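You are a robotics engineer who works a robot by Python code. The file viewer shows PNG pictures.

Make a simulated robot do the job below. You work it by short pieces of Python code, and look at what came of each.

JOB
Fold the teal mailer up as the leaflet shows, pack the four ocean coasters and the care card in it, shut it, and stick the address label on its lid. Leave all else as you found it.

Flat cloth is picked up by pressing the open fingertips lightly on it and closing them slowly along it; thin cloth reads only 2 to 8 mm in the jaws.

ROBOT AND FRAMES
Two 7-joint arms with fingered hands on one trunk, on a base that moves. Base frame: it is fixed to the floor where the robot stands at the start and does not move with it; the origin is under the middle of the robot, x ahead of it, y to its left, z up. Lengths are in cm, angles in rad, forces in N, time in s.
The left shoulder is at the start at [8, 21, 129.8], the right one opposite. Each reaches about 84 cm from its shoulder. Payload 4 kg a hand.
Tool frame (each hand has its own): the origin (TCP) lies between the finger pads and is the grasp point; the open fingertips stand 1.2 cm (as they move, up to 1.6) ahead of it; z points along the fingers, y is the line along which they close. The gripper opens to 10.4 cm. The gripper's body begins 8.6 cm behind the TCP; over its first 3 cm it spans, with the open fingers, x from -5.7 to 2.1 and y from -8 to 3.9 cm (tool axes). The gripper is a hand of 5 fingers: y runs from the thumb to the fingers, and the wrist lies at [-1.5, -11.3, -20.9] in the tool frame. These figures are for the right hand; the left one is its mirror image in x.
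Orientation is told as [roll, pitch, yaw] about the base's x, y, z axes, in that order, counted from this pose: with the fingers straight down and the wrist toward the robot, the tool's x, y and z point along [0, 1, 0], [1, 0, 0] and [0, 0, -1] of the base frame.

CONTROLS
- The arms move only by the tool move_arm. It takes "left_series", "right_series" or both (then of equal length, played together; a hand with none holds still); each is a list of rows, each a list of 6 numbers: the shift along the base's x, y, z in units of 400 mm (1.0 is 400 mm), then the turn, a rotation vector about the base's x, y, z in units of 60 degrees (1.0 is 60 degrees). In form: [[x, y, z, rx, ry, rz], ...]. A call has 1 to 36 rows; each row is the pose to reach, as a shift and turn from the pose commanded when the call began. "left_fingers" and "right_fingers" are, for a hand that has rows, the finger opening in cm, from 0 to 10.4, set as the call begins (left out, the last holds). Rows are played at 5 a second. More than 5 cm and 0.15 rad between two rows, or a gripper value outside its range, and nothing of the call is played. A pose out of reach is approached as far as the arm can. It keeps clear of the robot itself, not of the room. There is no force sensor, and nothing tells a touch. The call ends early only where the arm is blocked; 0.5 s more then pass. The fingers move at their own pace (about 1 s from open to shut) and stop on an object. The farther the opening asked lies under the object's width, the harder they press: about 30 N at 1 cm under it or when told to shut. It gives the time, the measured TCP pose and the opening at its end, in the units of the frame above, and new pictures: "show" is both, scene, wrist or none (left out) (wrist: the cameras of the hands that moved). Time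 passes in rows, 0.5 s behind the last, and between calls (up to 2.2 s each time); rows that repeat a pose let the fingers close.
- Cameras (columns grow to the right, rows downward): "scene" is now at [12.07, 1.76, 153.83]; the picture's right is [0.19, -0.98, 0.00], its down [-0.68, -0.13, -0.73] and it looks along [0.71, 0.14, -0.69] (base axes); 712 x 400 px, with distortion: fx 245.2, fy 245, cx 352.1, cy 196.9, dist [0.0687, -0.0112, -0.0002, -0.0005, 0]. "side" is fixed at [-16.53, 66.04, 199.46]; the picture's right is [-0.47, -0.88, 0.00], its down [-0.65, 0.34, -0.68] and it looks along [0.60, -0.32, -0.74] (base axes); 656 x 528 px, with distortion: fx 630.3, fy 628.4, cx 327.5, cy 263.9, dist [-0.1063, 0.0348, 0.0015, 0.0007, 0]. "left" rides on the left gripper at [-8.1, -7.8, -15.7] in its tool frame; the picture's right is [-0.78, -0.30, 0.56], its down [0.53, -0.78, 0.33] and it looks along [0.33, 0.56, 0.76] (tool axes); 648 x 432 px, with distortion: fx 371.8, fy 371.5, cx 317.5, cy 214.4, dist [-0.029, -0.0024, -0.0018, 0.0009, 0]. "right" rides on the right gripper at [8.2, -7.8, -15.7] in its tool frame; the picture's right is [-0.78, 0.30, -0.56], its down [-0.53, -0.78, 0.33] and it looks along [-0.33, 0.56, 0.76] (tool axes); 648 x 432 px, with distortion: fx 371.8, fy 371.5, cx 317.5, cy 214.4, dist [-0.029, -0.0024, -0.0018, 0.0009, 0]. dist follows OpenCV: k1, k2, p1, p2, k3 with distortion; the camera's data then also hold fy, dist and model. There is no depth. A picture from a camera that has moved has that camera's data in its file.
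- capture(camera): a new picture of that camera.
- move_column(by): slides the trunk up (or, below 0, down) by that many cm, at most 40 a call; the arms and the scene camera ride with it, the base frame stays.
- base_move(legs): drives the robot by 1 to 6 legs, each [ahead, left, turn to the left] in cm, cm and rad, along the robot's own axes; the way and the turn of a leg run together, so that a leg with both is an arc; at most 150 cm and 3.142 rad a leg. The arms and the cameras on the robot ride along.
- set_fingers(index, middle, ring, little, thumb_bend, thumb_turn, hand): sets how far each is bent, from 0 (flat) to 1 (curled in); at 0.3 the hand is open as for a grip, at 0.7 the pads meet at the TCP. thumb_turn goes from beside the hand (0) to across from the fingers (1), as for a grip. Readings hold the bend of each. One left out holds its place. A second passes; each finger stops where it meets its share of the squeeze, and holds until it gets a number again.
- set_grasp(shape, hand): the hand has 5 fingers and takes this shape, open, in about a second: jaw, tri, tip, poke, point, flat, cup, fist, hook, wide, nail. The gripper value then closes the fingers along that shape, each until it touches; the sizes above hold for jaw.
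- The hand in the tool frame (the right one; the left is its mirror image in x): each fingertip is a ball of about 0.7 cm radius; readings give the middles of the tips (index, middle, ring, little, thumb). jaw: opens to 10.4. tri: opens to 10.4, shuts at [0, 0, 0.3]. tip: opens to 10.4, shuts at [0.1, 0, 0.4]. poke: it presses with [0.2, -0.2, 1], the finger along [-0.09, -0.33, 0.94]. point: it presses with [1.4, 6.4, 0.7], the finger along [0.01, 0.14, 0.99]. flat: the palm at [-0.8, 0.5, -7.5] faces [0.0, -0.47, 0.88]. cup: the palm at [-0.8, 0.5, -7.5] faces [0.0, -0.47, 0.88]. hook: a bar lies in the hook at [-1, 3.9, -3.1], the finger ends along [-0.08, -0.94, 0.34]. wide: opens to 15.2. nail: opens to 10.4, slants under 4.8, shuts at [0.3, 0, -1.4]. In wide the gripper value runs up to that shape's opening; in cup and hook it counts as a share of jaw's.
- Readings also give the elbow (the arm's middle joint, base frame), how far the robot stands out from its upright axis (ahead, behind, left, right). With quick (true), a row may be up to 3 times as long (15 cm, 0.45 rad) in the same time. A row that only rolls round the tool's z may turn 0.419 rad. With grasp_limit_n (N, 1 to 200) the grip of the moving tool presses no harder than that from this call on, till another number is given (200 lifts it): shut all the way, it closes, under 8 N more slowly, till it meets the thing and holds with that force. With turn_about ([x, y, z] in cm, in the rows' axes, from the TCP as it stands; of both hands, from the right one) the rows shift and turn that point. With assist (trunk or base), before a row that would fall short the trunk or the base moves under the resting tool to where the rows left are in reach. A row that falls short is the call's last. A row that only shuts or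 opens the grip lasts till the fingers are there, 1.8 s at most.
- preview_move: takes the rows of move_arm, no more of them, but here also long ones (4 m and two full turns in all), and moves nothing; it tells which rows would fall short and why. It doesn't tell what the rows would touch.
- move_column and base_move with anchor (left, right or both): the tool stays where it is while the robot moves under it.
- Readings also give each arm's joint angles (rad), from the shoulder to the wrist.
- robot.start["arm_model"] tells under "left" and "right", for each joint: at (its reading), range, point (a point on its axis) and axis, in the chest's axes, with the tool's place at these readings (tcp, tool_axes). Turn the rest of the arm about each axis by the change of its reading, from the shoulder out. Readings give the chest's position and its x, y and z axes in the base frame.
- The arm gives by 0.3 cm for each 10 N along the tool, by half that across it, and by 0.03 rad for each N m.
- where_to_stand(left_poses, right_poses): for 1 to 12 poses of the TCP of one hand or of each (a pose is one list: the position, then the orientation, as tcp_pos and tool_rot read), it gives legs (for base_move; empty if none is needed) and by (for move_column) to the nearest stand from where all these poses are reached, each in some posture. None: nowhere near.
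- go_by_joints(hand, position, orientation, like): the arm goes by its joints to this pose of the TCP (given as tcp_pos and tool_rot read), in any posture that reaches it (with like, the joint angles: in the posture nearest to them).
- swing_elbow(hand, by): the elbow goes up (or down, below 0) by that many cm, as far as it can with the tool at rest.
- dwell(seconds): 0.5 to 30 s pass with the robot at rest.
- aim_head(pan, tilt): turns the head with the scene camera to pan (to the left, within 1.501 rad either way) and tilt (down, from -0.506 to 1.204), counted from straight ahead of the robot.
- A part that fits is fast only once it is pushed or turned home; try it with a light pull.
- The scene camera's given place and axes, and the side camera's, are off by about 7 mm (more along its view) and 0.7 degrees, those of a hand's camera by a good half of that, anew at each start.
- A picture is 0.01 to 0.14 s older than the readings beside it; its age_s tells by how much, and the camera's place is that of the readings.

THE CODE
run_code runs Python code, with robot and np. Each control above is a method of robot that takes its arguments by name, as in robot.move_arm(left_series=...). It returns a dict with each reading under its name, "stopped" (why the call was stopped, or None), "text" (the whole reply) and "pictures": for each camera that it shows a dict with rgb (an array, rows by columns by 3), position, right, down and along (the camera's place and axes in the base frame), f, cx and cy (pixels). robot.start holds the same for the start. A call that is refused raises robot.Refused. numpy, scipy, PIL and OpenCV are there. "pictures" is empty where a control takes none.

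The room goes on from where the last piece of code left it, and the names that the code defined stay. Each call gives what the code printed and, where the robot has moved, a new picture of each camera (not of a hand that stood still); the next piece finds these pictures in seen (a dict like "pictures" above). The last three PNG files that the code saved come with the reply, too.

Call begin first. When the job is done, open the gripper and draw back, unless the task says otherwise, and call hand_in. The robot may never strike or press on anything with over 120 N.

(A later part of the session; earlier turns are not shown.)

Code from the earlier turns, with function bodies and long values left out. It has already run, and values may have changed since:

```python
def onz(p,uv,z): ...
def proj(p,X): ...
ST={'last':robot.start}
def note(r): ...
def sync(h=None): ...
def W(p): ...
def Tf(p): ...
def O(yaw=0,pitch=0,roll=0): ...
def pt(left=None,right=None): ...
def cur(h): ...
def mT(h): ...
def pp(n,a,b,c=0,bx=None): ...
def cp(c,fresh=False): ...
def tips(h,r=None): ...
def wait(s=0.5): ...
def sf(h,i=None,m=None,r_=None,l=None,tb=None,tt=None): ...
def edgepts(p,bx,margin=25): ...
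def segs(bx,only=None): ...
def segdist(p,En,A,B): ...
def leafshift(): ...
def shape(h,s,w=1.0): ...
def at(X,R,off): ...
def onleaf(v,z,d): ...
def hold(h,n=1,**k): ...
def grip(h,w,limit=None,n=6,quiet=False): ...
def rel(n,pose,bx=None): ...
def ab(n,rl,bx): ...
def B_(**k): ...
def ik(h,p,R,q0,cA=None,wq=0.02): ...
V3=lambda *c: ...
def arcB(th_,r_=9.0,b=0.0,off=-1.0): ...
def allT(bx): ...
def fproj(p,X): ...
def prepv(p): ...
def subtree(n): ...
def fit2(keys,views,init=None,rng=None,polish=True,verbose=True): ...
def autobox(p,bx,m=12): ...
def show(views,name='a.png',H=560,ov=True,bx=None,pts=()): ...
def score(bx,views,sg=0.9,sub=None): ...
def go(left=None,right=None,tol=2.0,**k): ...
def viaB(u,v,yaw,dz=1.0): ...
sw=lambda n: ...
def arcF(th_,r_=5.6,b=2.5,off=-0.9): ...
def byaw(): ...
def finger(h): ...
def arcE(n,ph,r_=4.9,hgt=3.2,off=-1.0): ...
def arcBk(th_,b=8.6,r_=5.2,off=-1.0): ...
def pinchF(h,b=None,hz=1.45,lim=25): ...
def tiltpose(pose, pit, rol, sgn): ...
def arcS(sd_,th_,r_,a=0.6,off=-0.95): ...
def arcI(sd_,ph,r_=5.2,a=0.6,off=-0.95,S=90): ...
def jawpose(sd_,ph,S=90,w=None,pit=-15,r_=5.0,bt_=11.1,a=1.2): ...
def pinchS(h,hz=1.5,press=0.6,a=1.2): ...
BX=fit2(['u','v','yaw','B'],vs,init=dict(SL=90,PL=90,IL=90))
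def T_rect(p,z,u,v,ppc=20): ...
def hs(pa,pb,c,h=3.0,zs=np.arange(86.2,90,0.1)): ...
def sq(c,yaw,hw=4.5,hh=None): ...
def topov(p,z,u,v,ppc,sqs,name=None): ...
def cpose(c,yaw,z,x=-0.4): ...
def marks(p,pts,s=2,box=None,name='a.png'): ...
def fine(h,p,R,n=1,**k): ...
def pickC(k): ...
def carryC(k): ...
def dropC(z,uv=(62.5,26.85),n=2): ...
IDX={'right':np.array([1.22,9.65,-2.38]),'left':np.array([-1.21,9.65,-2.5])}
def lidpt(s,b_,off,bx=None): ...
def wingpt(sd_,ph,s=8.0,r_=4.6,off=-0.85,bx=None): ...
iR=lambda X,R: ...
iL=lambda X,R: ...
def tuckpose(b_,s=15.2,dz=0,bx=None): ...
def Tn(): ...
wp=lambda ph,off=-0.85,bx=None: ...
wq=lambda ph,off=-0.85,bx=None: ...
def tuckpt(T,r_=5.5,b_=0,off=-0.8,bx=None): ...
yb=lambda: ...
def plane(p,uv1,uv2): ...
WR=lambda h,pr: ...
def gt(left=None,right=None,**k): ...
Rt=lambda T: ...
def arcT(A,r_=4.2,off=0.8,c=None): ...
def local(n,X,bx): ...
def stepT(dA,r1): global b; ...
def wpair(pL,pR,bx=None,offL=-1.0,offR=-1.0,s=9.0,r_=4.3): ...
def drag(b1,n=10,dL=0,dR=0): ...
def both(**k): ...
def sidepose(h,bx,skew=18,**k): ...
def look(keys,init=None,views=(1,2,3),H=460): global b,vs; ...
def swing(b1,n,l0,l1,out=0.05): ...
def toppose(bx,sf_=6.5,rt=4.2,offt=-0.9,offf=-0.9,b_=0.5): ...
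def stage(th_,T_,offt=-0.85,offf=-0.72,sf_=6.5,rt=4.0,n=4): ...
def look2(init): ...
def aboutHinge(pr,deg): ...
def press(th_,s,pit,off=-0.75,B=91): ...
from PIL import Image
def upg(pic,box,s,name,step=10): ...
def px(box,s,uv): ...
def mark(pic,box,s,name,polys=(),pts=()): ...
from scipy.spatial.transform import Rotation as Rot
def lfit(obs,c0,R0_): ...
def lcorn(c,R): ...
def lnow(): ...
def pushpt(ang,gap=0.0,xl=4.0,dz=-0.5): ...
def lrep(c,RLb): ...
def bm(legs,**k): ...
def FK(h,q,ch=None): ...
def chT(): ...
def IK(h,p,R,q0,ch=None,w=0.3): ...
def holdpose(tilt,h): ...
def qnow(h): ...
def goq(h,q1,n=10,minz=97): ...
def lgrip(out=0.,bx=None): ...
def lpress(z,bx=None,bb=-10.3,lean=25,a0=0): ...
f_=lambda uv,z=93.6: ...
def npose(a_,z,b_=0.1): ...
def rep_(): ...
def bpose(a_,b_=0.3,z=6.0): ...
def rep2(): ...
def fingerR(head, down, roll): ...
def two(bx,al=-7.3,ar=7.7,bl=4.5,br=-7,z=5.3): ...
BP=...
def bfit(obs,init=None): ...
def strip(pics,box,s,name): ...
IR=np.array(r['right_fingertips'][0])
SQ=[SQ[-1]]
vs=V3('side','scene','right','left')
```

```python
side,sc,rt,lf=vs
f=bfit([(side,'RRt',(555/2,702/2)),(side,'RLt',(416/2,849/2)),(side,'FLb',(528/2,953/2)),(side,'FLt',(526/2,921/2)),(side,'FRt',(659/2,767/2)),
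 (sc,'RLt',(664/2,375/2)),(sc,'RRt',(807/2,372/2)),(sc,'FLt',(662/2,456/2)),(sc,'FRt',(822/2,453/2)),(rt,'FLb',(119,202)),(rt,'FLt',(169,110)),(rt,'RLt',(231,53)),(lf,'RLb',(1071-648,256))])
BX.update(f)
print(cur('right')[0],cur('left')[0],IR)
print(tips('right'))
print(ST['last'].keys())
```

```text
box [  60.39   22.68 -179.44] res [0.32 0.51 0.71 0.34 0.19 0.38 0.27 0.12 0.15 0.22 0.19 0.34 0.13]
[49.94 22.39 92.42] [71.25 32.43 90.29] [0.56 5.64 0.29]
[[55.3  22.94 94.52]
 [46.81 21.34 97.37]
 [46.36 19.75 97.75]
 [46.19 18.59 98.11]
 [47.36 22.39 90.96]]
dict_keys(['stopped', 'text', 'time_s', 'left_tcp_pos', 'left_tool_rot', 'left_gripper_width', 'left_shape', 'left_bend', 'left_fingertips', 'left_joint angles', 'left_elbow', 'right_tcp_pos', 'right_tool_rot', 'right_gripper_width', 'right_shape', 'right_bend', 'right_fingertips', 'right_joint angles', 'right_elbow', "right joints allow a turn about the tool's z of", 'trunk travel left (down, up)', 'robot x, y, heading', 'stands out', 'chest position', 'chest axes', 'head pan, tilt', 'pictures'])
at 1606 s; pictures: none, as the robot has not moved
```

```python
for k in ['PAN','POLY','PN','PANELS']:
    if k in globals(): print(k,globals()[k])
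pl,Rl=cur('left');pr,Rr=cur('right')
gt(left=[(pl+[6,0,1],Rl)],right=[at([51.0,22.7,94.6],Rr,IR)],quiet=True)
gt(right=[at([51.0,22.7,90.8],Rr,IR),at([52.5,22.7,90.8],Rr,IR)],quiet=True)
gt(right=[at([57.5,22.7,90.8],Rr,IR)],step=0.5,quiet=True)
gt(right=[at([56.0,22.7,90.8],Rr,IR)],quiet=True)
print(tips('right')[0])
```

```text
PAN {'base': {'par': None, 'poly': array([[  6.7 ,  10.15,   0.  ],
       [  6.7 , -10.15,   0.  ],
       [ -6.7 , -10.15,   0.  ],
       [ -6.7 ,  10.15,   0.  ]]), 'hp': None, 'ax': None}, 'F': {'par': 'base', 'poly': array([[  6.7 ,  10.  ,   0.  ],
       [ 13.75,  10.  ,   0.  ],
       [ 13.75,   1.1 ,   0.  ],
       [ 12.7 ,   0.  ,   0.  ],
       [ 13.75,  -1.1 ,   0.  ],
       [ 13.75, -10.  ,   0.  ],
       [  6.7 , -10.  ,   0.  ]]), 'hp': array([6.7, 0. , 0. ]), 'ax': array([ 0., -1.,  0.])}, 'B': {'par': 'base', 'poly': array([[ -6.7,  10. ,   0. ],
       [-13.8,  10. ,   0. ],
       [-13.8, -10. ,   0. ],
       [ -6.7, -10. ,   0. ]]), 'hp': array([-6.7,  0. ,  0. ]), 'ax': array([ 0.,  1., -0.])}, 'lid': {'par': 'B', 'poly': array([[-13.8 ,   9.25,   0.  ],
       [-26.75,   9.25,   0.  ],
       [-26.75,  -9.25,   0.  ],
       [-13.8 ,  -9.25,   0.  ]]), 'hp': array([-13.8,   0. ,   0. ]), 'ax': array([ 0.,  1., -0.])}, 'T': {'par': 'lid', 'poly': array([[-26.75,   8.8 ,   0.  ],
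       [-31.2 ,   8.8 ,   0.  ],
       [-32.6 ,   8.2 ,   0.  ],
       [-33.2 ,   6.8 ,   0.  ],
       [-33.2 ,  -6.8 ,   0.  ],
       [-32.6 ,  -8.2 ,   0.  ],
       [-31.2 ,  -8.8 ,   0.  ],
       [-26.75,  -8.8 ,   0.  ]]), 'hp': array([-26.75,   0.  ,   0.  ]), 'ax': array([ 0.,  1., -0.])}, 'eFR': {'par': 'F', 'poly': array([[ 6.95, 10.  ,  0.  ],
       [ 6.95, 16.  ,  0.  ],
       [ 7.3 , 16.25,  0.  ],
       [11.95, 16.25,  0.  ],
       [13.35, 13.7 ,  0.  ],
       [13.55, 10.  ,  0.  ]]), 'hp': array([ 0., 10.,  0.]), 'ax': array([1., 0., 0.])}, 'eBR': {'par': 'B', 'poly': array([[ -6.95,  10.  ,   0.  ],
       [ -6.95,  16.  ,   0.  ],
       [ -7.3 ,  16.25,   0.  ],
       [-11.95,  16.25,   0.  ],
       [-13.35,  13.7 ,   0.  ],
       [-13.55,  10.  ,   0.  ]]), 'hp': array([ 0., 10.,  0.]), 'ax': array([1., 0., 0.])}, 'SR': {'par': 'base', 'poly': array([[ 6.8 , 10.15,  0.  ],
       [ 6.8 , 17.4 ,  0.  ],
       [-6.8 , 17.4 ,  0.  ],
       [-6.8 , 10.15,  0.  ]]), 'hp': array([ 0.  , 10.15,  0.  ]), 'ax': array([1., 0., 0.])}, 'PR': {'par': 'SR', 'poly': array([[ 6.4, 17.4,  0. ],
       [ 6.4, 18. ,  0. ],
       [-6.4, 18. ,  0. ],
       [-6.4, 17.4,  0. ]]), 'hp': array([ 0. , 17.4,  0. ]), 'ax': array([1., 0., 0.])}, 'IR': {'par': 'PR', 'poly': array([[ 6.4 , 18.  ,  0.  ],
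       [ 6.15, 25.  ,  0.  ],
       [ 4.7 , 25.  ,  0.  ],
       [ 4.7 , 25.25,  0.  ],
       [ 2.3 , 25.25,  0.  ],
       [ 2.3 , 25.  ,  0.  ],
       [-2.3 , 25.  ,  0.  ],
       [-2.3 , 25.25,  0.  ],
       [-4.7 , 25.25,  0.  ],
       [-4.7 , 25.  ,  0.  ],
       [-6.15, 25.  ,  0.  ],
       [-6.4 , 18.  ,  0.  ]]), 'hp': array([ 0., 18.,  0.]), 'ax': array([1., 0., 0.])}, 'wR': {'par': 'lid', 'poly': array([[-14.  ,   9.25,   0.  ],
       [-14.4 ,  11.  ,   0.  ],
       [-15.6 ,  12.6 ,   0.  ],
       [-17.3 ,  14.1 ,   0.  ],
       [-19.6 ,  15.45,   0.  ],
       [-24.05,  15.45,   0.  ],
       [-26.1 ,   9.25,   0.  ]]), 'hp': array([0.  , 9.25, 0.  ]), 'ax': array([1., 0., 0.])}, 'eFL': {'par': 'F', 'poly': array([[  6.95, -10.  ,   0.  ],
       [  6.95, -16.  ,   0.  ],
       [  7.3 , -16.25,   0.  ],
       [ 11.95, -16.25,   0.  ],
       [ 13.35, -13.7 ,   0.  ],
       [ 13.55, -10.  ,   0.  ]]), 'hp': array([  0., -10.,   0.]), 'ax': array([-1.,  0.,  0.])}, 'eBL': {'par': 'B', 'poly': array([[ -6.95, -10.  ,   0.  ],
       [ -6.95, -16.  ,   0.  ],
       [ -7.3 , -16.25,   0.  ],
       [-11.95, -16.25,   0.  ],
       [-13.35, -13.7 ,   0.  ],
       [-13.55, -10.  ,   0.  ]]), 'hp': array([  0., -10.,   0.]), 'ax': array([-1.,  0.,  0.])}, 'SL': {'par': 'base', 'poly': array([[  6.8 , -10.15,   0.  ],
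       [  6.8 , -17.4 ,   0.  ],
       [ -6.8 , -17.4 ,   0.  ],
       [ -6.8 , -10.15,   0.  ]]), 'hp': array([  0.  , -10.15,   0.  ]), 'ax': array([-1.,  0.,  0.])}, 'PL': {'par': 'SL', 'poly': array([[  6.4, -17.4,   0. ],
       [  6.4, -18. ,   0. ],
       [ -6.4, -18. ,   0. ],
       [ -6.4, -17.4,   0. ]]), 'hp': array([  0. , -17.4,   0. ]), 'ax': array([-1.,  0.,  0.])}, 'IL': {'par': 'PL', 'poly': array([[  6.4 , -18.  ,   0.  ],
       [  6.15, -25.  ,   0.  ],
       [  4.7 , -25.  ,   0.  ],
       [  4.7 , -25.25,   0.  ],
       [  2.3 , -25.25,   0.  ],
       [  2.3 , -25.  ,   0.  ],
       [ -2.3 , -25.  ,   0.  ],
       [ -2.3 , -25.25,   0.  ],
       [ -4.7 , -25.25,   0.  ],
       [ -4.7 , -25.  ,   0.  ],
       [ -6.15, -25.  ,   0.  ],
       [ -6.4 , -18.  ,   0.  ]]), 'hp': array([  0., -18.,   0.]), 'ax': array([-1.,  0.,  0.])}, 'wL': {'par': 'lid', 'poly': array([[-14.  ,  -9.25,   0.  ],
       [-14.4 , -11.  ,   0.  ],
       [-15.6 , -12.6 ,   0.  ],
       [-17.3 , -14.1 ,   0.  ],
       [-19.6 , -15.45,   0.  ],
       [-24.05, -15.45,   0.  ],
       [-26.1 ,  -9.25,   0.  ]]), 'hp': array([ 0.  , -9.25,  0.  ]), 'ax': array([-1.,  0.,  0.])}}
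[56.11 22.76 90.81]
at 1611 s; pictures: scene, right, left, side
```

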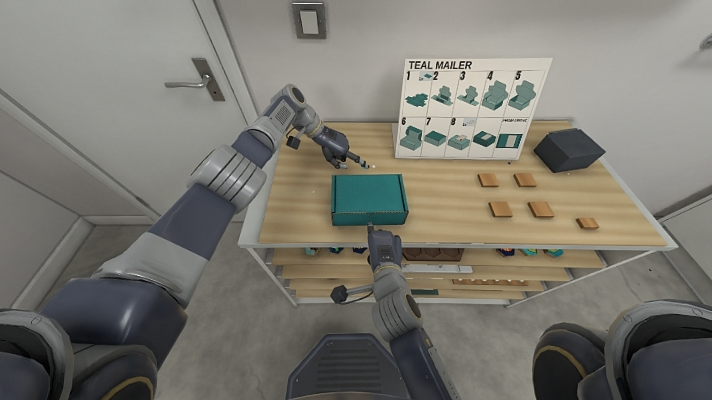

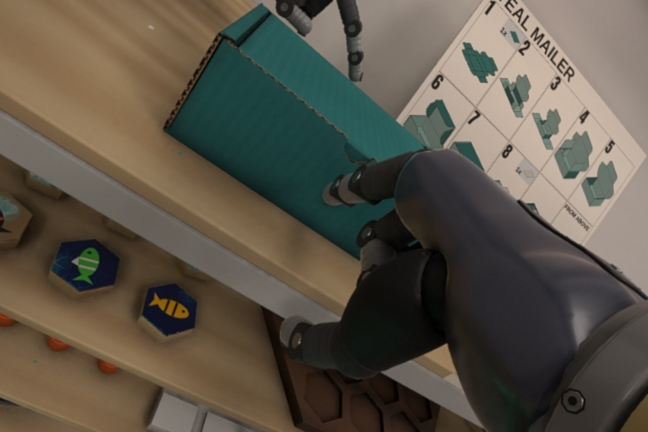

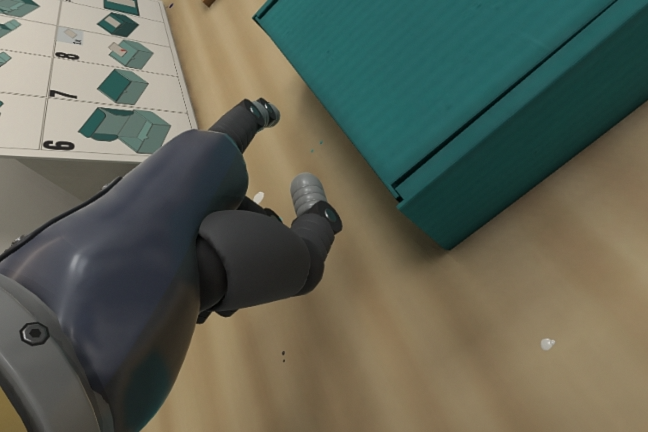

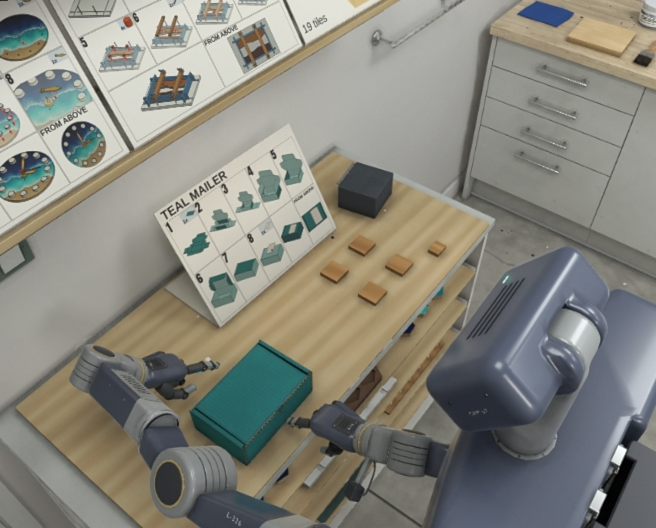

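```python
vs=[cp(k) for k in('side','scene','right','left')];side,sc,rt,lf=vs
f=bfit([(side,'RRt',(261,340)),(side,'RLt',(191,409)),(side,'FLb',(248,464)),(side,'FRt',(312,371)),
 (sc,'RLt',(333,175.5)),(sc,'RRt',(402,174)),(sc,'FLt',(331,213)),(sc,'FRt',(408.5,211)),(rt,'FLb',(163,128)),(rt,'FLt',(219,33)),(rt,'RLt',(262,4)),(lf,'RLb',(447,251)),(lf,'RRt',(253,18))],init=dict(u=65))
BX.update(f)
r=ST['last'];print(r['left_bend'],r['left_fingertips'],r['right_bend'],IDX)
LT_=np.array(r['left_fingertips'])
for ro in(-8,-12,-16):
  for pit in (0,-2):
    R=O(-90,pit,ro);print(ro,pit,((LT_-LT_[0])@R.T).round(1).tolist())
```

```text
box [  64.88   22.64 -179.44] res [0.29 0.16 0.43 0.17 0.4  0.31 0.14 0.31 0.33 0.23 0.26 0.15 0.3 ]
[0.0, 1.0, 1.0, 1.0, 0.97, 0.87] [[-1.08, 9.54, -2.44], [0.92, -0.73, -5.7], [2.55, -1.05, -6.25], [3.68, -1.1, -6.7], [-1.82, 2.99, -2.64]] [0.3, 1.0, 1.0, 1.0, 0.47, 1.0] {'right': array([ 1.22,  9.65, -2.38]), 'left': array([-1.23,  9.6 , -2.36])}
-8 0 [[0.0, 0.0, 0.0], [2.4, 10.3, 2.9], [4.1, 10.6, 3.3], [5.3, 10.6, 3.6], [-0.7, 6.5, 0.3]]
-8 -2 [[0.0, 0.0, 0.0], [2.4, 10.4, 2.6], [4.1, 10.7, 2.9], [5.3, 10.8, 3.2], [-0.7, 6.6, 0.1]]
-12 0 [[0.0, 0.0, 0.0], [2.6, 10.3, 2.8], [4.3, 10.6, 3.0], [5.5, 10.6, 3.2], [-0.7, 6.5, 0.3]]
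-12 -2 [[0.0, 0.0, 0.0], [2.6, 10.4, 2.4], [4.3, 10.7, 2.6], [5.5, 10.7, 2.8], [-0.7, 6.6, 0.1]]
-16 0 [[0.0, 0.0, 0.0], [2.8, 10.3, 2.6], [4.5, 10.6, 2.7], [5.7, 10.6, 2.8], [-0.7, 6.6, 0.4]]
-16 -2 [[0.0, 0.0, 0.0], [2.8, 10.4, 2.2], [4.5, 10.7, 2.3], [5.7, 10.7, 2.4], [-0.7, 6.6, 0.2]]
at 1611 s; pictures: none, as the robot has not moved
```

```python
Rb=O(-97.5+0.5,-2,-14)
def bpose(a_,b_=2.5,z=1.4): return at(pp('base',a_,b_,z),Rb,LT_[0])
print(pt(left=[bpose(-10,2.5,6),bpose(-9.5),bpose(-7.4)]))
print(WR('left',bpose(-9.5)),ST['last']['chest position'])
```

```text
left hand would fall short: row 1, 2, 3 (row 1: joint 4 at its end (1 is at the shoulder); short by 3.4 cm and 0.244 rad; no clear posture reaches the last pose from here; it does with the base 10.0 cm ahead and 0.0 to the left; it does with the tool turned by [0.175, -0.489, 0.017] rad about the base axes; with assist the robot looks for a place from which the rows are in reach)
left fingertips at the last pose, as now bent (base frame): [[56.0, 49.0, 87.8], [55.3, 59.8, 90.0], [56.7, 60.6, 90.3], [57.9, 61.0, 90.4], [53.3, 55.1, 87.9]]
{'stopped': None, 'text': 'left hand would fall short: row 1, 2, 3 (row 1: joint 4 at its end (1 is at the shoulder); short by 3.4 cm and 0.244 rad; no clear posture reaches the last pose from here; it does with the base 10.0 cm ahead and 0.0 to the left; it does with the tool turned by [0.175, -0.489, 0.017] rad about the base axes; with assist the robot looks for a place from which the rows are in reach)\nleft fingertips at the last pose, as now bent (base frame): [[56.0, 49.0, 87.8], [55.3, 59.8, 90.0], [56.7, 60.6, 90.3], [57.9, 61.0, 90.4], [53.3, 55.1, 87.9]]', 'left hand would fall short': 'row 1, 2, 3 (row 1: joint 4 at its end (1 is at the shoulder); short by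 3.4 cm and 0.244 rad; no clear posture reaches the last pose from here; it does with the base 10.0 cm ahead and 0.0 to the left; it does with the tool turned by [0.175, -0.489, 0.017] rad about the base axes; with assist the robot looks for a place from which the rows are in reach)', 'left fingertips at the last pose, as now bent (base frame)': [[56.0, 49.0, 87.8], [55.3, 59.8, 90.0], [56.7, 60.6, 90.3], [57.9, 61.0, 90.4], [53.3, 55.1, 87.9]], 'pictures': {}}
[ 83.93  40.65 104.3 ] [-0.14, 31.91, 125.89]
at 1611 s; pictures: scene, side
```

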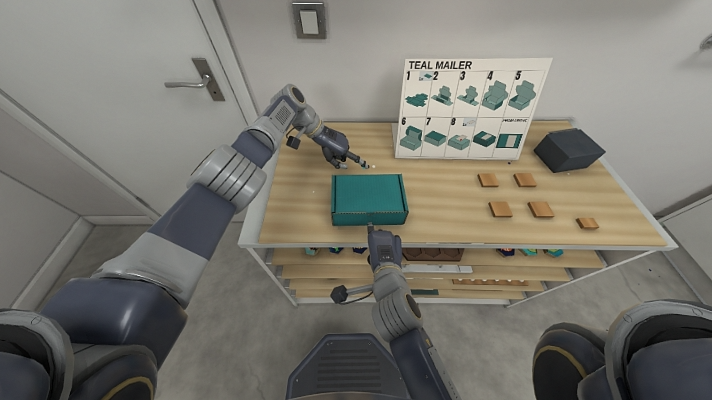

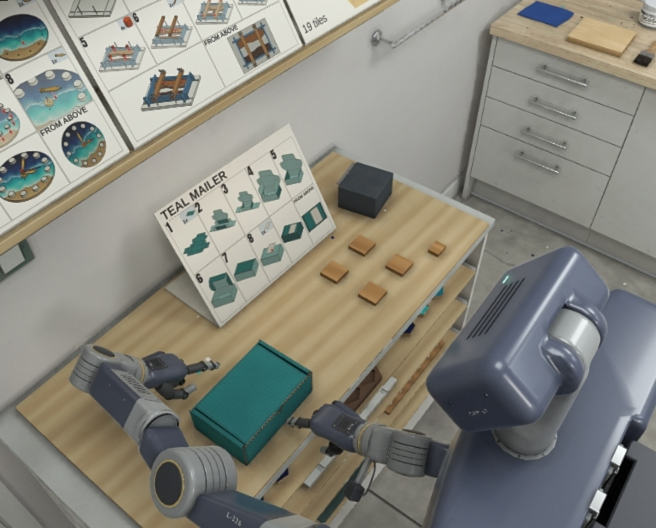

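```python
RN=O(0.5,-10)
pr,Rr=cur('right')
gt(right=[at([54.5,22.6,95],RN,IR)],quiet=True)
sf('left',tb=0.97,tt=1.0);r=wait(0.5);print(r['left_fingertips'],r['left_bend'])
bm([[3,0,0]],anchor='both')
note(robot.move_column(by=-4,anchor='both'));sync()
Rb=O(-90,-2,-8)
def bpose(a_,b_=0.0,z=1.4): return at(pp('base',a_,b_,z),Rb,LT_[0])
print(pt(left=[bpose(-10,0,6),bpose(-9.5),bpose(-7.4)])['text'][:300])
print(pt(right=[npose(8,93),npose(5.9,91.5)])['text'][:300])
```

```text
[[-1.08, 9.54, -2.44], [0.92, -0.73, -5.7], [2.55, -1.05, -6.25], [3.68, -1.1, -6.7], [-1.0, 3.3, -2.94]] [0.0, 1.0, 1.0, 1.0, 1.0, 0.94]
None [16.5 28.7  0. ] 0.1 [48.7 21.9 94.2] [76.5 32.4 91.1]
every row is in reach
left fingertips at the last pose, as now bent (base frame): [[55.5, 51.5, 87.8], [53.3, 62.0, 90.3], [54.6, 63.0, 90.7], [55.7, 63.5, 90.9], [53.0, 57.3, 88.0]]
every row is in reach
left fingertips at the last pose, as now bent (base frame): [[55.5, 51.5, 87.8], [53.3, 62.0, 90.3], [54.6, 63.0, 90.7], [55.7, 63.5, 90.9], [53.0, 57.3, 88.0]]
every row is in reach
right fingertips at the last pose, as now bent (base frame): [[43.7, 46.0, 91.4], [37.6, 41.3, 96.3], [37.9, 39.8, 96.8], [38.4, 38.6, 97.2], [36.3, 41.8, 90.0]]
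every row is in reach
right fingertips at the last pose, as now bent (base frame): [[43.7, 46.0, 91.4], [37.6, 41.3, 96.3], [37.9, 39.8, 96.8], [38.4, 38.6, 97.2], [36.3, 41.8, 90.0]]
at 1617 s; pictures: scene, right, left, side
```

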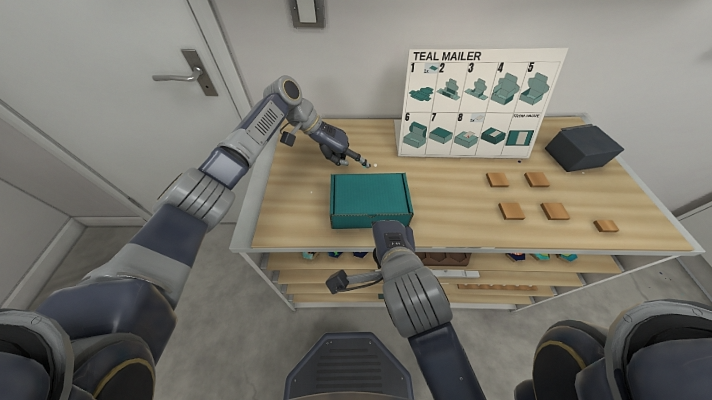

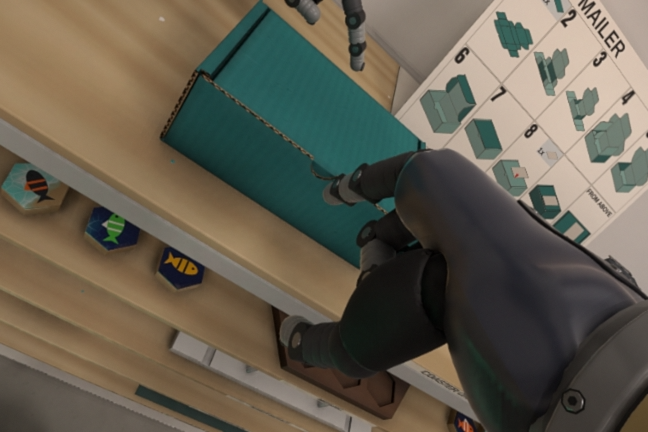

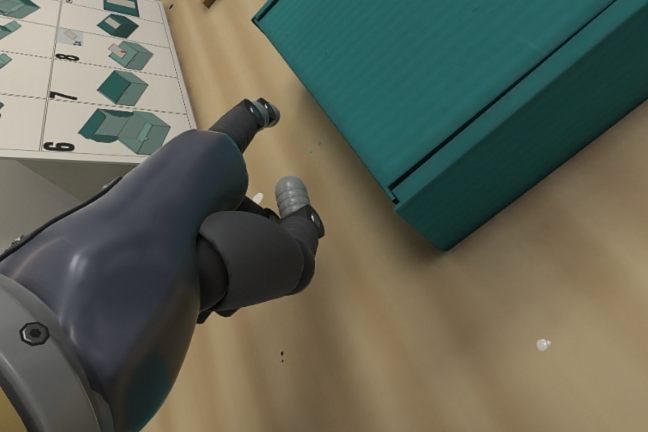

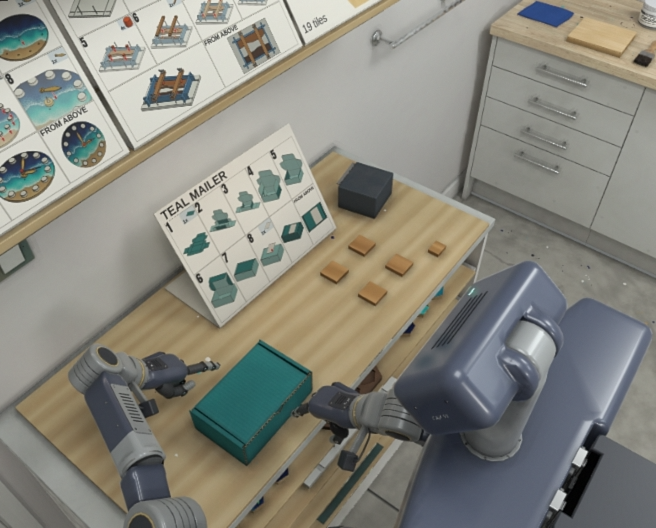

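```python
gt(left=[bpose(-10.5,0,5),bpose(-9,0,1.4)],right=[npose(8.6,93.6)],quiet=True)
fine('left',*bpose(-7.6));fine('right',*npose(7.9,93.1))
def shots(name='a.png'):
    global vs
    vs=V3('side','scene','right','left')
    X=W(pp('base',6.5,0,6.5))
    ims=[]
    for p,hw,s in((vs[2],70,4.5),(vs[0],45,7)):
        c=np.array(proj(p,[X])[0]).round().astype(int)
        ims.append(np.array(Image.fromarray(p['rgb']).crop((c[0]-hw,c[1]-hw,c[0]+hw,c[1]+hw)).resize((630,630),Image.BICUBIC)))
    ims.append(np.array(Image.fromarray(vs[3]['rgb']).crop((216,0,648,432)).resize((630,630),Image.BICUBIC)))
    Image.fromarray(np.hstack(ims)).save(name)
shots();rep2()
```

```text
Traceback (most recent call last):
  File "code11", line 9, in gt
    def gt(left=None,right=None,**k): return go(left=TW(left),right=TW(right),**k)
                                             ~~^^^^^^^^^^^^^^^^^^^^^^^^^^^^^^^^^^^
  File "code50", line 4, in go
    r=_go(left=left,right=right,**k)
  File "code4", line 27, in go
    D=dense(ways,step,rstep); N=len(next(iter(D.values()))); i=0
  File "code4", line 16, in dense
    nx={h:[np.array(ways[h][i][0],float),np.array(cur[h][1] if ways[h][i][1] is None else ways[h][i][1])] for h in ways}
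                    ~~~~~~~^^^
IndexError: list index out of range
at 1617 s; pictures: none, as the robot has not moved
```

```python
gt(left=[bpose(-10.5,0,5),bpose(-9,0,1.4)],right=[npose(9.2,94),npose(8.6,93.6)],quiet=True)
fine('left',*bpose(-7.6));fine('right',*npose(7.9,93.1))
def shots(name='a.png'):
    global vs
    vs=V3('side','scene','right','left')
    X=W(pp('base',6.5,0,6.5))
    ims=[]
    for p,hw,s in((vs[2],70,4.5),(vs[0],45,7)):
        c=np.array(proj(p,[X])[0]).round().astype(int)
        ims.append(np.array(Image.fromarray(p['rgb']).crop((c[0]-hw,c[1]-hw,c[0]+hw,c[1]+hw)).resize((630,630),Image.BICUBIC)))
    ims.append(np.array(Image.fromarray(vs[3]['rgb']).crop((216,0,648,432)).resize((630,630),Image.BICUBIC)))
    Image.fromarray(np.hstack(ims)).save(name)
shots();rep2()
```

```text
fine left [73.3  32.12 84.77] want [73.21 32.16 84.85]
fine right [51.4  21.85 92.51] want [51.38 21.85 92.41]
R [7.66 0.09 6.86] err [-0.02 -0.06 -0.06] | L [-7.74  0.17  1.53] err [-0.17  0.07 -0.06]
at 1621 s; pictures: scene, right, left, side, a.png
```

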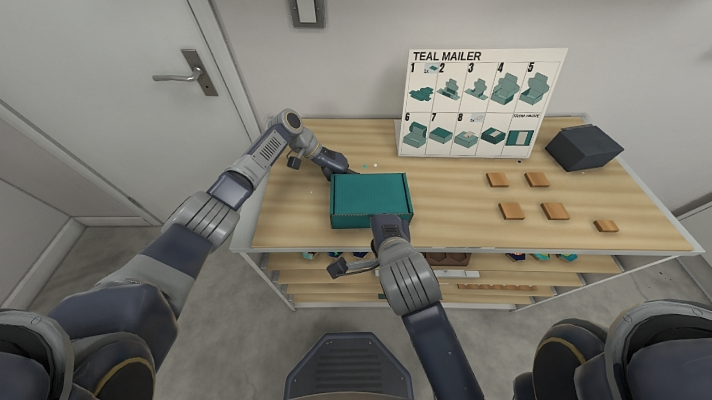

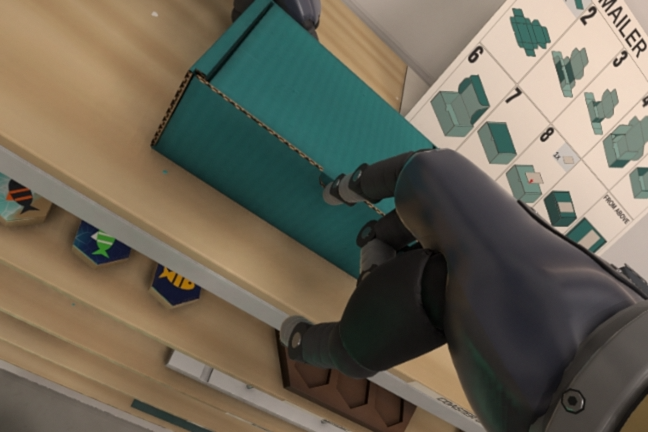

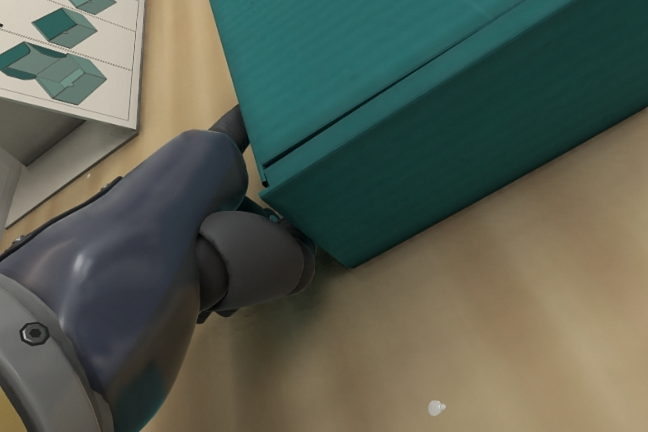

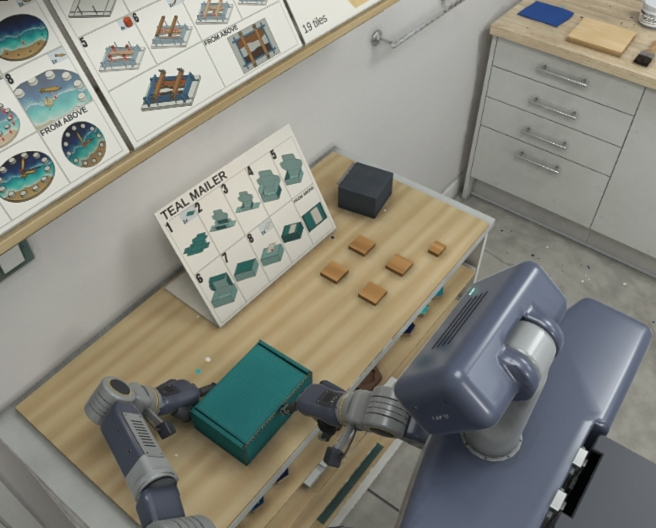

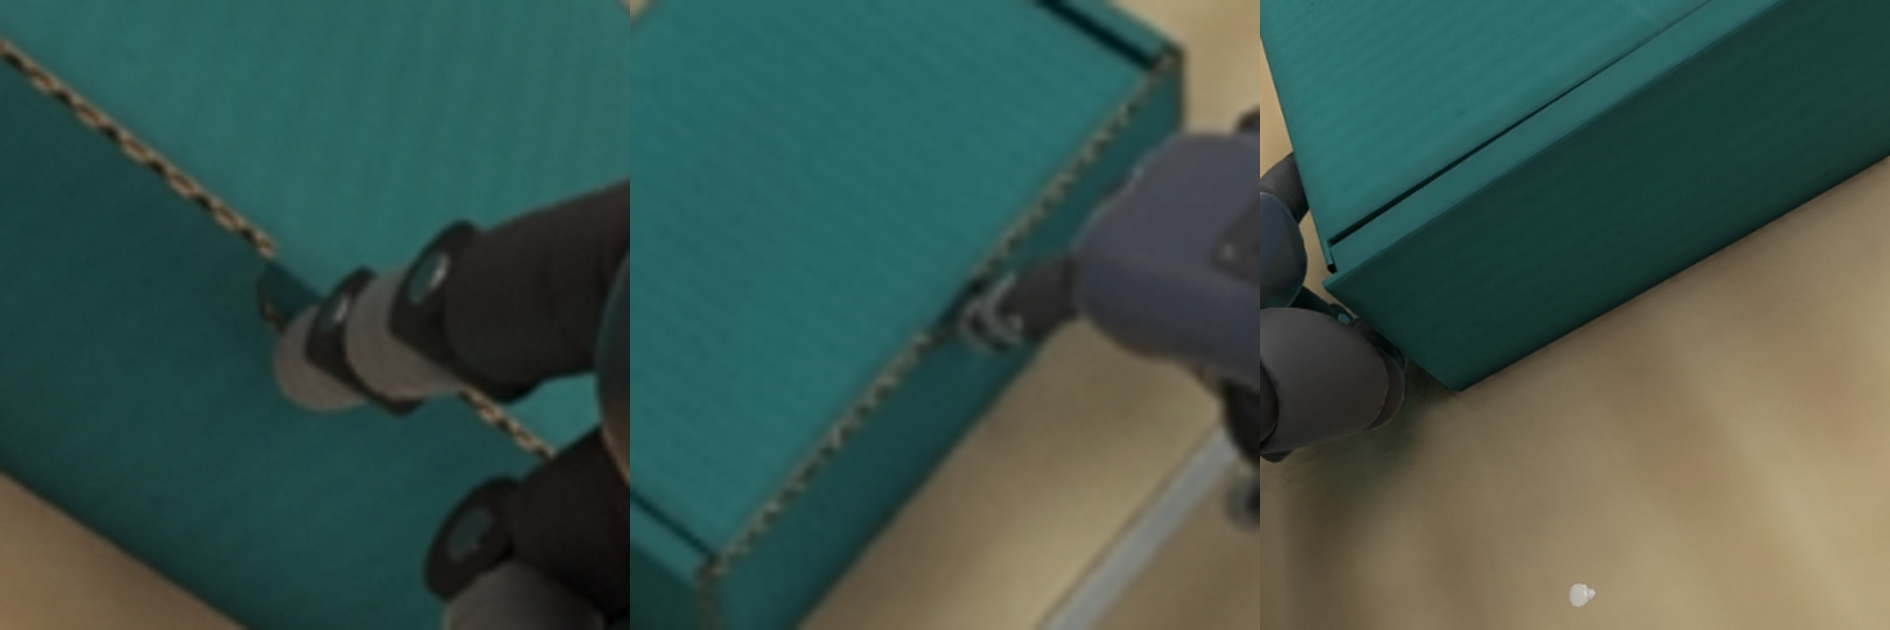

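```python
r=ST['last'];print(r['right_fingertips'][0],r['left_fingertips'][0],IR)
Rb=O(-96,-4,-11)
print(pt(left=[bpose(-7.5)])['text'][:200])
print(np.degrees(np.linalg.norm(Rot.from_matrix(mT('right')[1]@RN.T).as_rotvec())) if 'Rot' in globals() else '')
p=vs[2];c=np.array(proj(p,[W(pp('base',6.5,0,6.5))])[0]).round().astype(int)
uv=c-70+np.array([277,250])/4.5-0.5
print('notch left top',local('base',onz(p,uv,93.4) ,BX))
```

```text
[0.57, 5.86, 0.31] [-1.05, 9.64, -2.5] [0.56 5.64 0.29]
every row is in reach
left fingertips at the last pose, as now bent (base frame): [[55.6, 51.6, 87.8], [54.6, 62.4, 89.8], [56.0, 63.2, 90.1], [57.2, 63.6, 90.3], [53.7, 57.6, 87.7]]
every row is in reach
left fingertips at the last pose, as now bent (base frame): [[55.6, 51.6, 87.8], [54.6, 62.4, 89.8], [56.0, 63.2, 90.1], [57.2, 63.6, 90.3], [53.7, 57.6, 87.7]]
0.1044244418142688
notch left top [ 22.24 -24.14   7.05]
at 1621 s; pictures: scene, side
```

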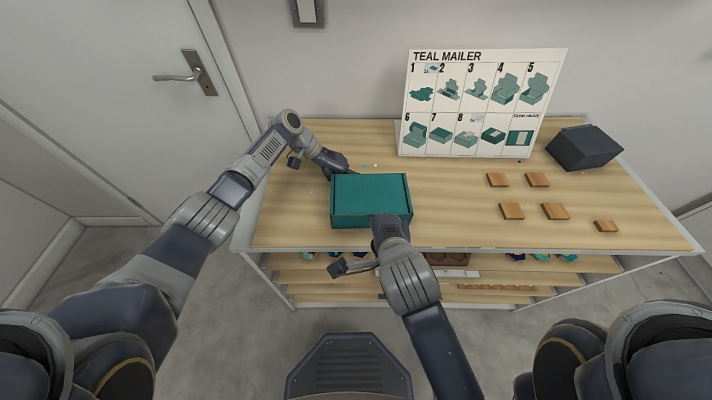

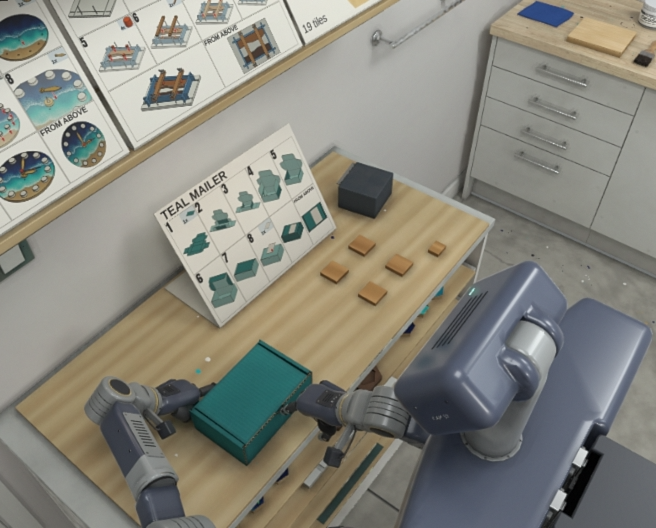

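```python
print('notch left top',local('base',Tf(onz(p,uv,93.4)),BX))
IR=np.array([0.57,5.86,0.31]);LT_[0]=[-1.05,9.64,-2.5]
fine('left',*bpose(-7.5))
gt(right=[npose(7.6,92.95,0.0),npose(7.0,92.9,0.0),npose(6.4,92.85,0.0)],step=0.15,quiet=True)
shots();rep2();print(ST['last']['right_fingertips'][0],ST['last']['left_fingertips'][0])
```

```text
notch left top [ 6.55 -1.19  7.05]
fine left [74.13 32.05 84.43] want [73.92 32.03 84.43]
R [7.07 0.03 6.46] err [-0.01  0.03  0.21] | L [-7.5   0.37  1.82] err [-0.27 -0.03 -0.09]
[0.58, 5.14, 0.49] [-1.59, 10.05, -3.09]
at 1626 s; pictures: scene, right, left, side, a.png
```

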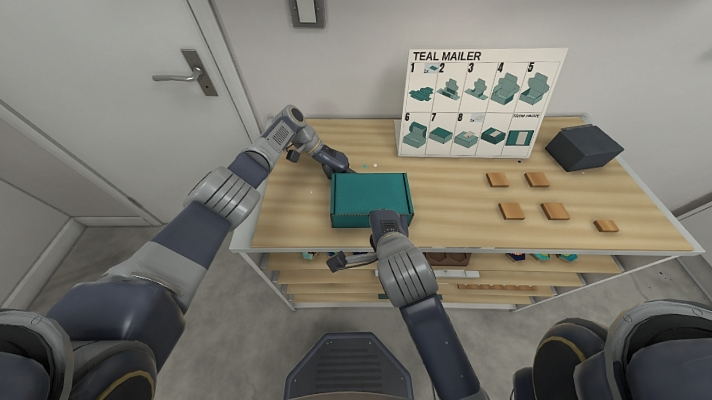

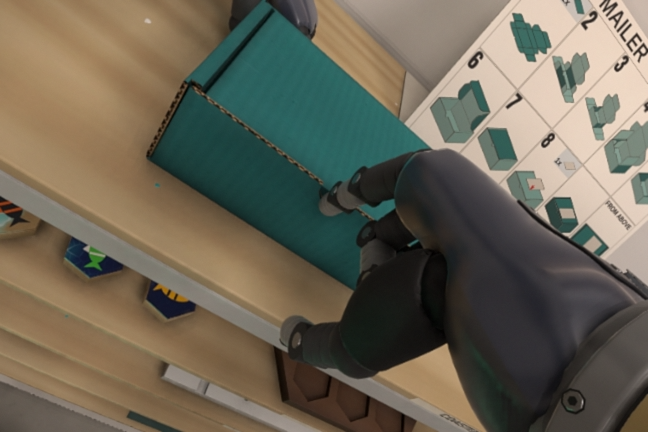

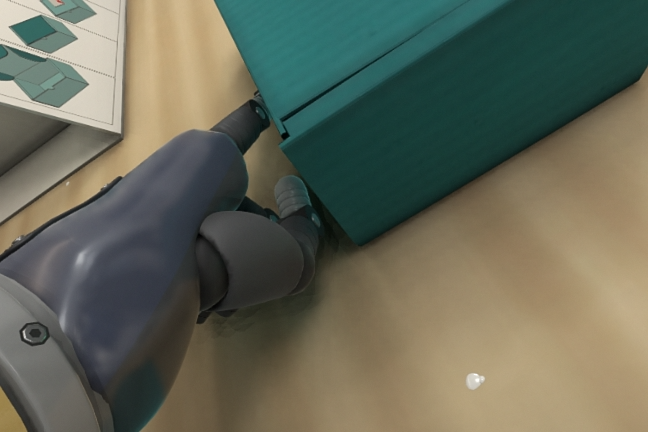

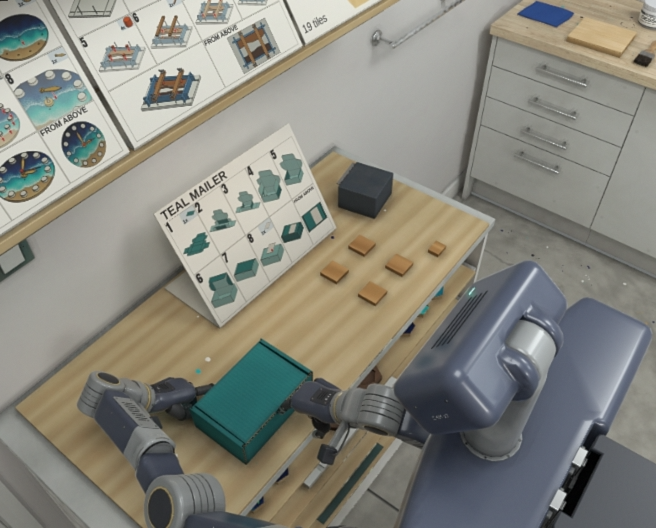

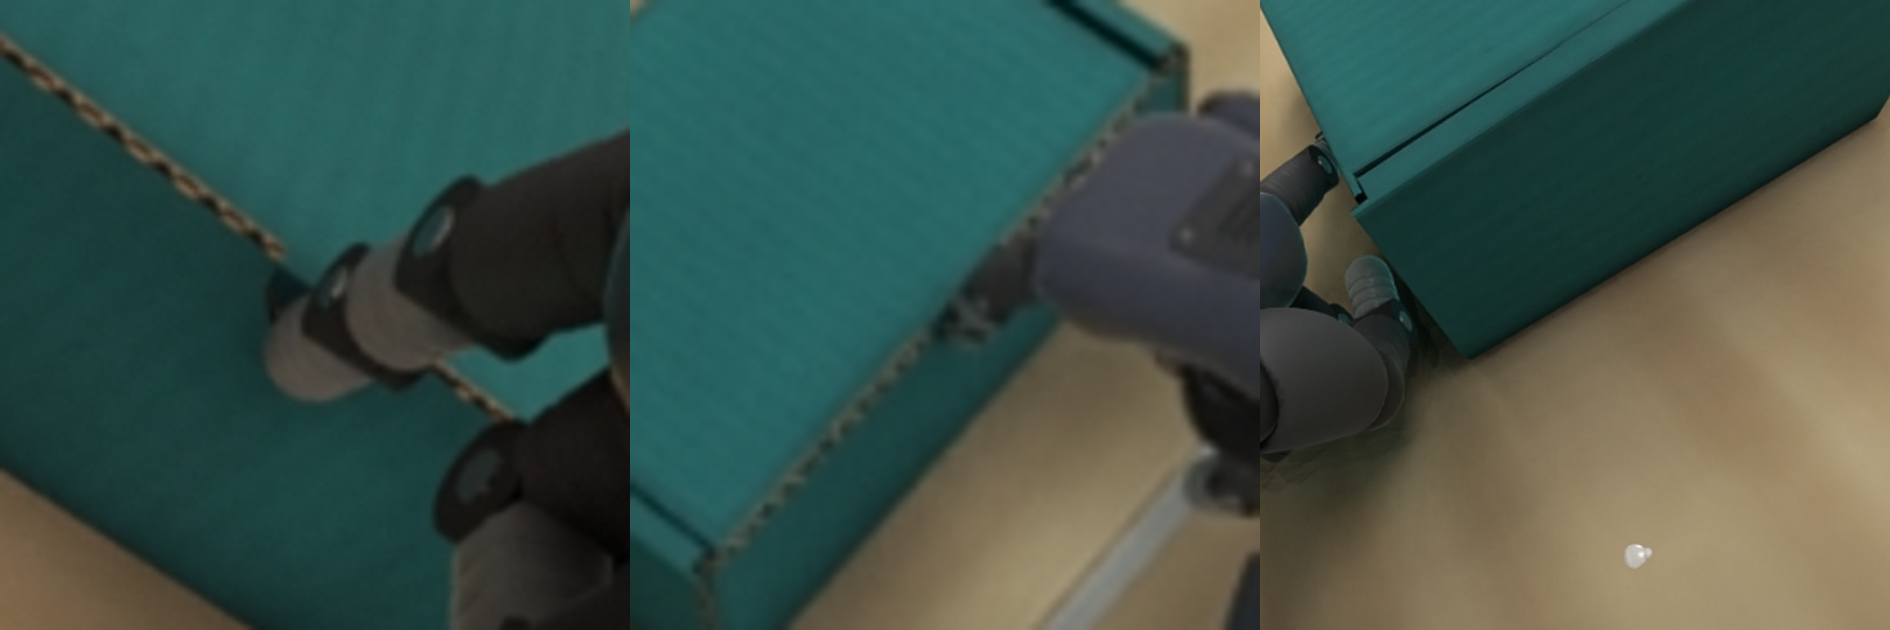

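```python
gt(right=[npose(7.2,93.2,0),npose(8.0,93.6,0)],step=0.3,quiet=True)
r=wait(0.5);print(r['right_fingertips'][0],r['left_fingertips'][0]);rep2()
gt(left=[bpose(-9.0,0,2.0),bpose(-9.0,0,10)],quiet=True)
Rb=O(-85,-10,0)
gt(left=[bpose(-5.3,0,10)],quiet=True)
r=wait(0.5);print(r['right_fingertips'][0],r['left_fingertips']);rep2()
shots()
```

```text
[0.56, 5.84, 0.27] [-1.14, 9.62, -2.38]
R [ 7.86 -0.07  7.29] err [-0.16 -0.09  0.02] | L [-7.52  0.08  1.09] err [-0.15  0.09 -0.08]
  left tcpT [74.6  32.   84.75] err [-0.81 -0.05 -8.28] rerr° [ 0.   0.1 -0. ] w 4.75 q [-0.07  1.25 -0.79  0.06  1.5  -1.5  -1.62] elbT [ 52.  49. 111.]
Traceback (most recent call last):
  File "code251", line 3, in <module>
    gt(left=[bpose(-9.0,0,2.0),bpose(-9.0,0,10)],quiet=True)
    ~~^^^^^^^^^^^^^^^^^^^^^^^^^^^^^^^^^^^^^^^^^^^^^^^^^^^^^^
  File "code140", line 9, in gt
    return _gt0(left=left,right=right,**k)
  File "code11", line 9, in gt
    def gt(left=None,right=None,**k): return go(left=TW(left),right=TW(right),**k)
                                             ~~^^^^^^^^^^^^^^^^^^^^^^^^^^^^^^^^^^^
  File "code50", line 9, in go
    rep(r,[h]);sync(h);raise RuntimeError('fell short '+h)
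                       ^^^^^^^^^^^^^^^^^^^^^^^^^^^^^^^^^^^
RuntimeError: fell short left
at 1630 s; pictures: scene, right, left, side
```

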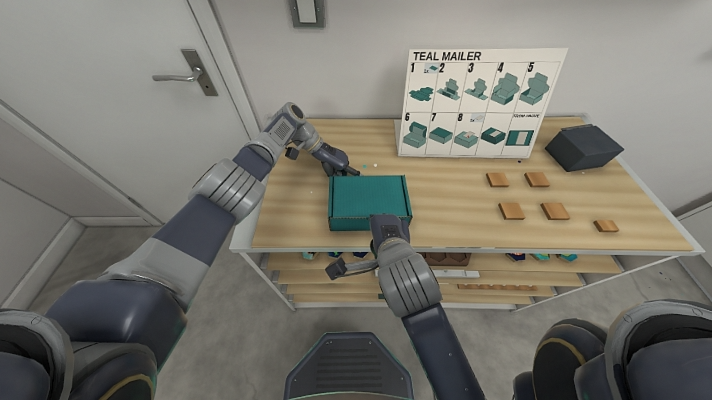

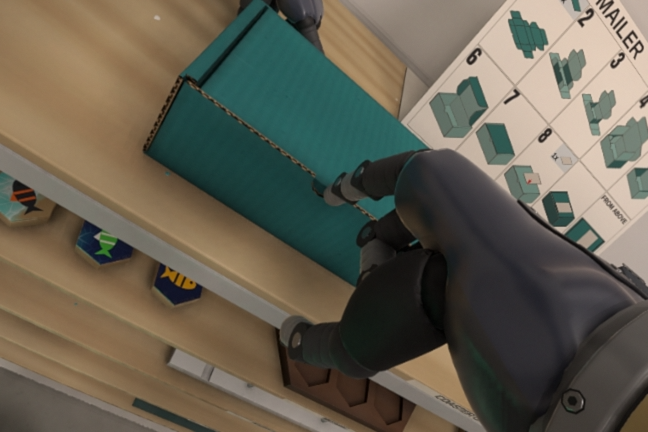

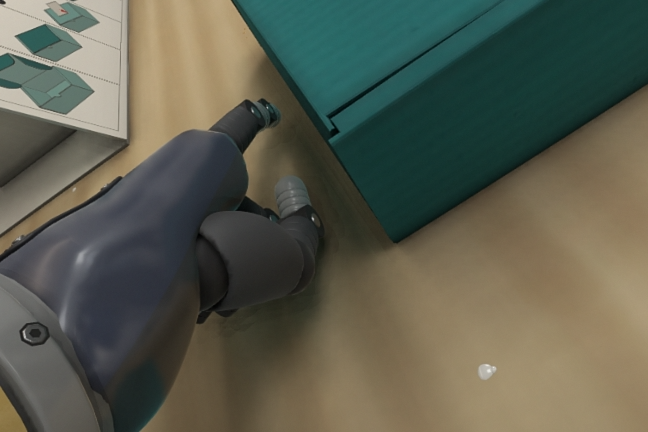

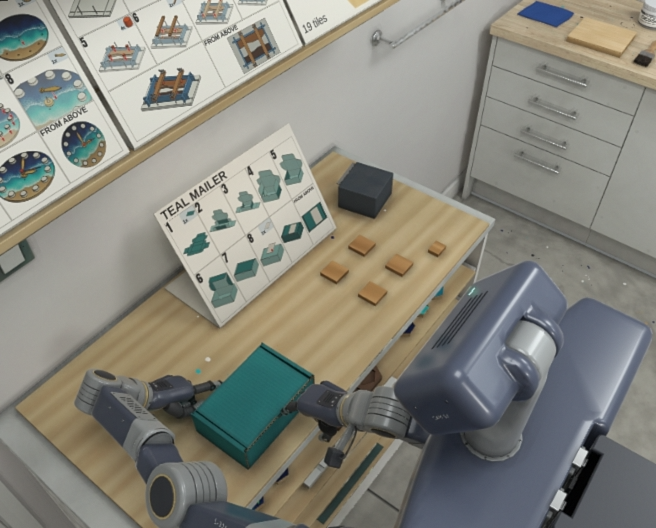

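```python
pl,Rl=cur('left')
gt(left=[(pl+[-0.6,0,9],Rl)],quiet=True)
Rb=O(-85,-10,0)
gt(left=[bpose(-4.5,0,10)],quiet=True)
r=wait(0.5);print(r['right_fingertips'][0],r['left_fingertips']);rep2()
shots()
```

```text
[0.56, 5.84, 0.27] [[-1.14, 9.62, -2.38], [0.92, -0.73, -5.7], [2.55, -1.05, -6.25], [3.68, -1.1, -6.7], [-1.0, 3.3, -2.94]]
R [ 8.16 -0.16  7.26] err [ 0.14 -0.18 -0.01] | L [-4.19  0.07  9.95] err [0.21 0.06 0.07]
at 1633 s; pictures: scene, left, side, a.png
```

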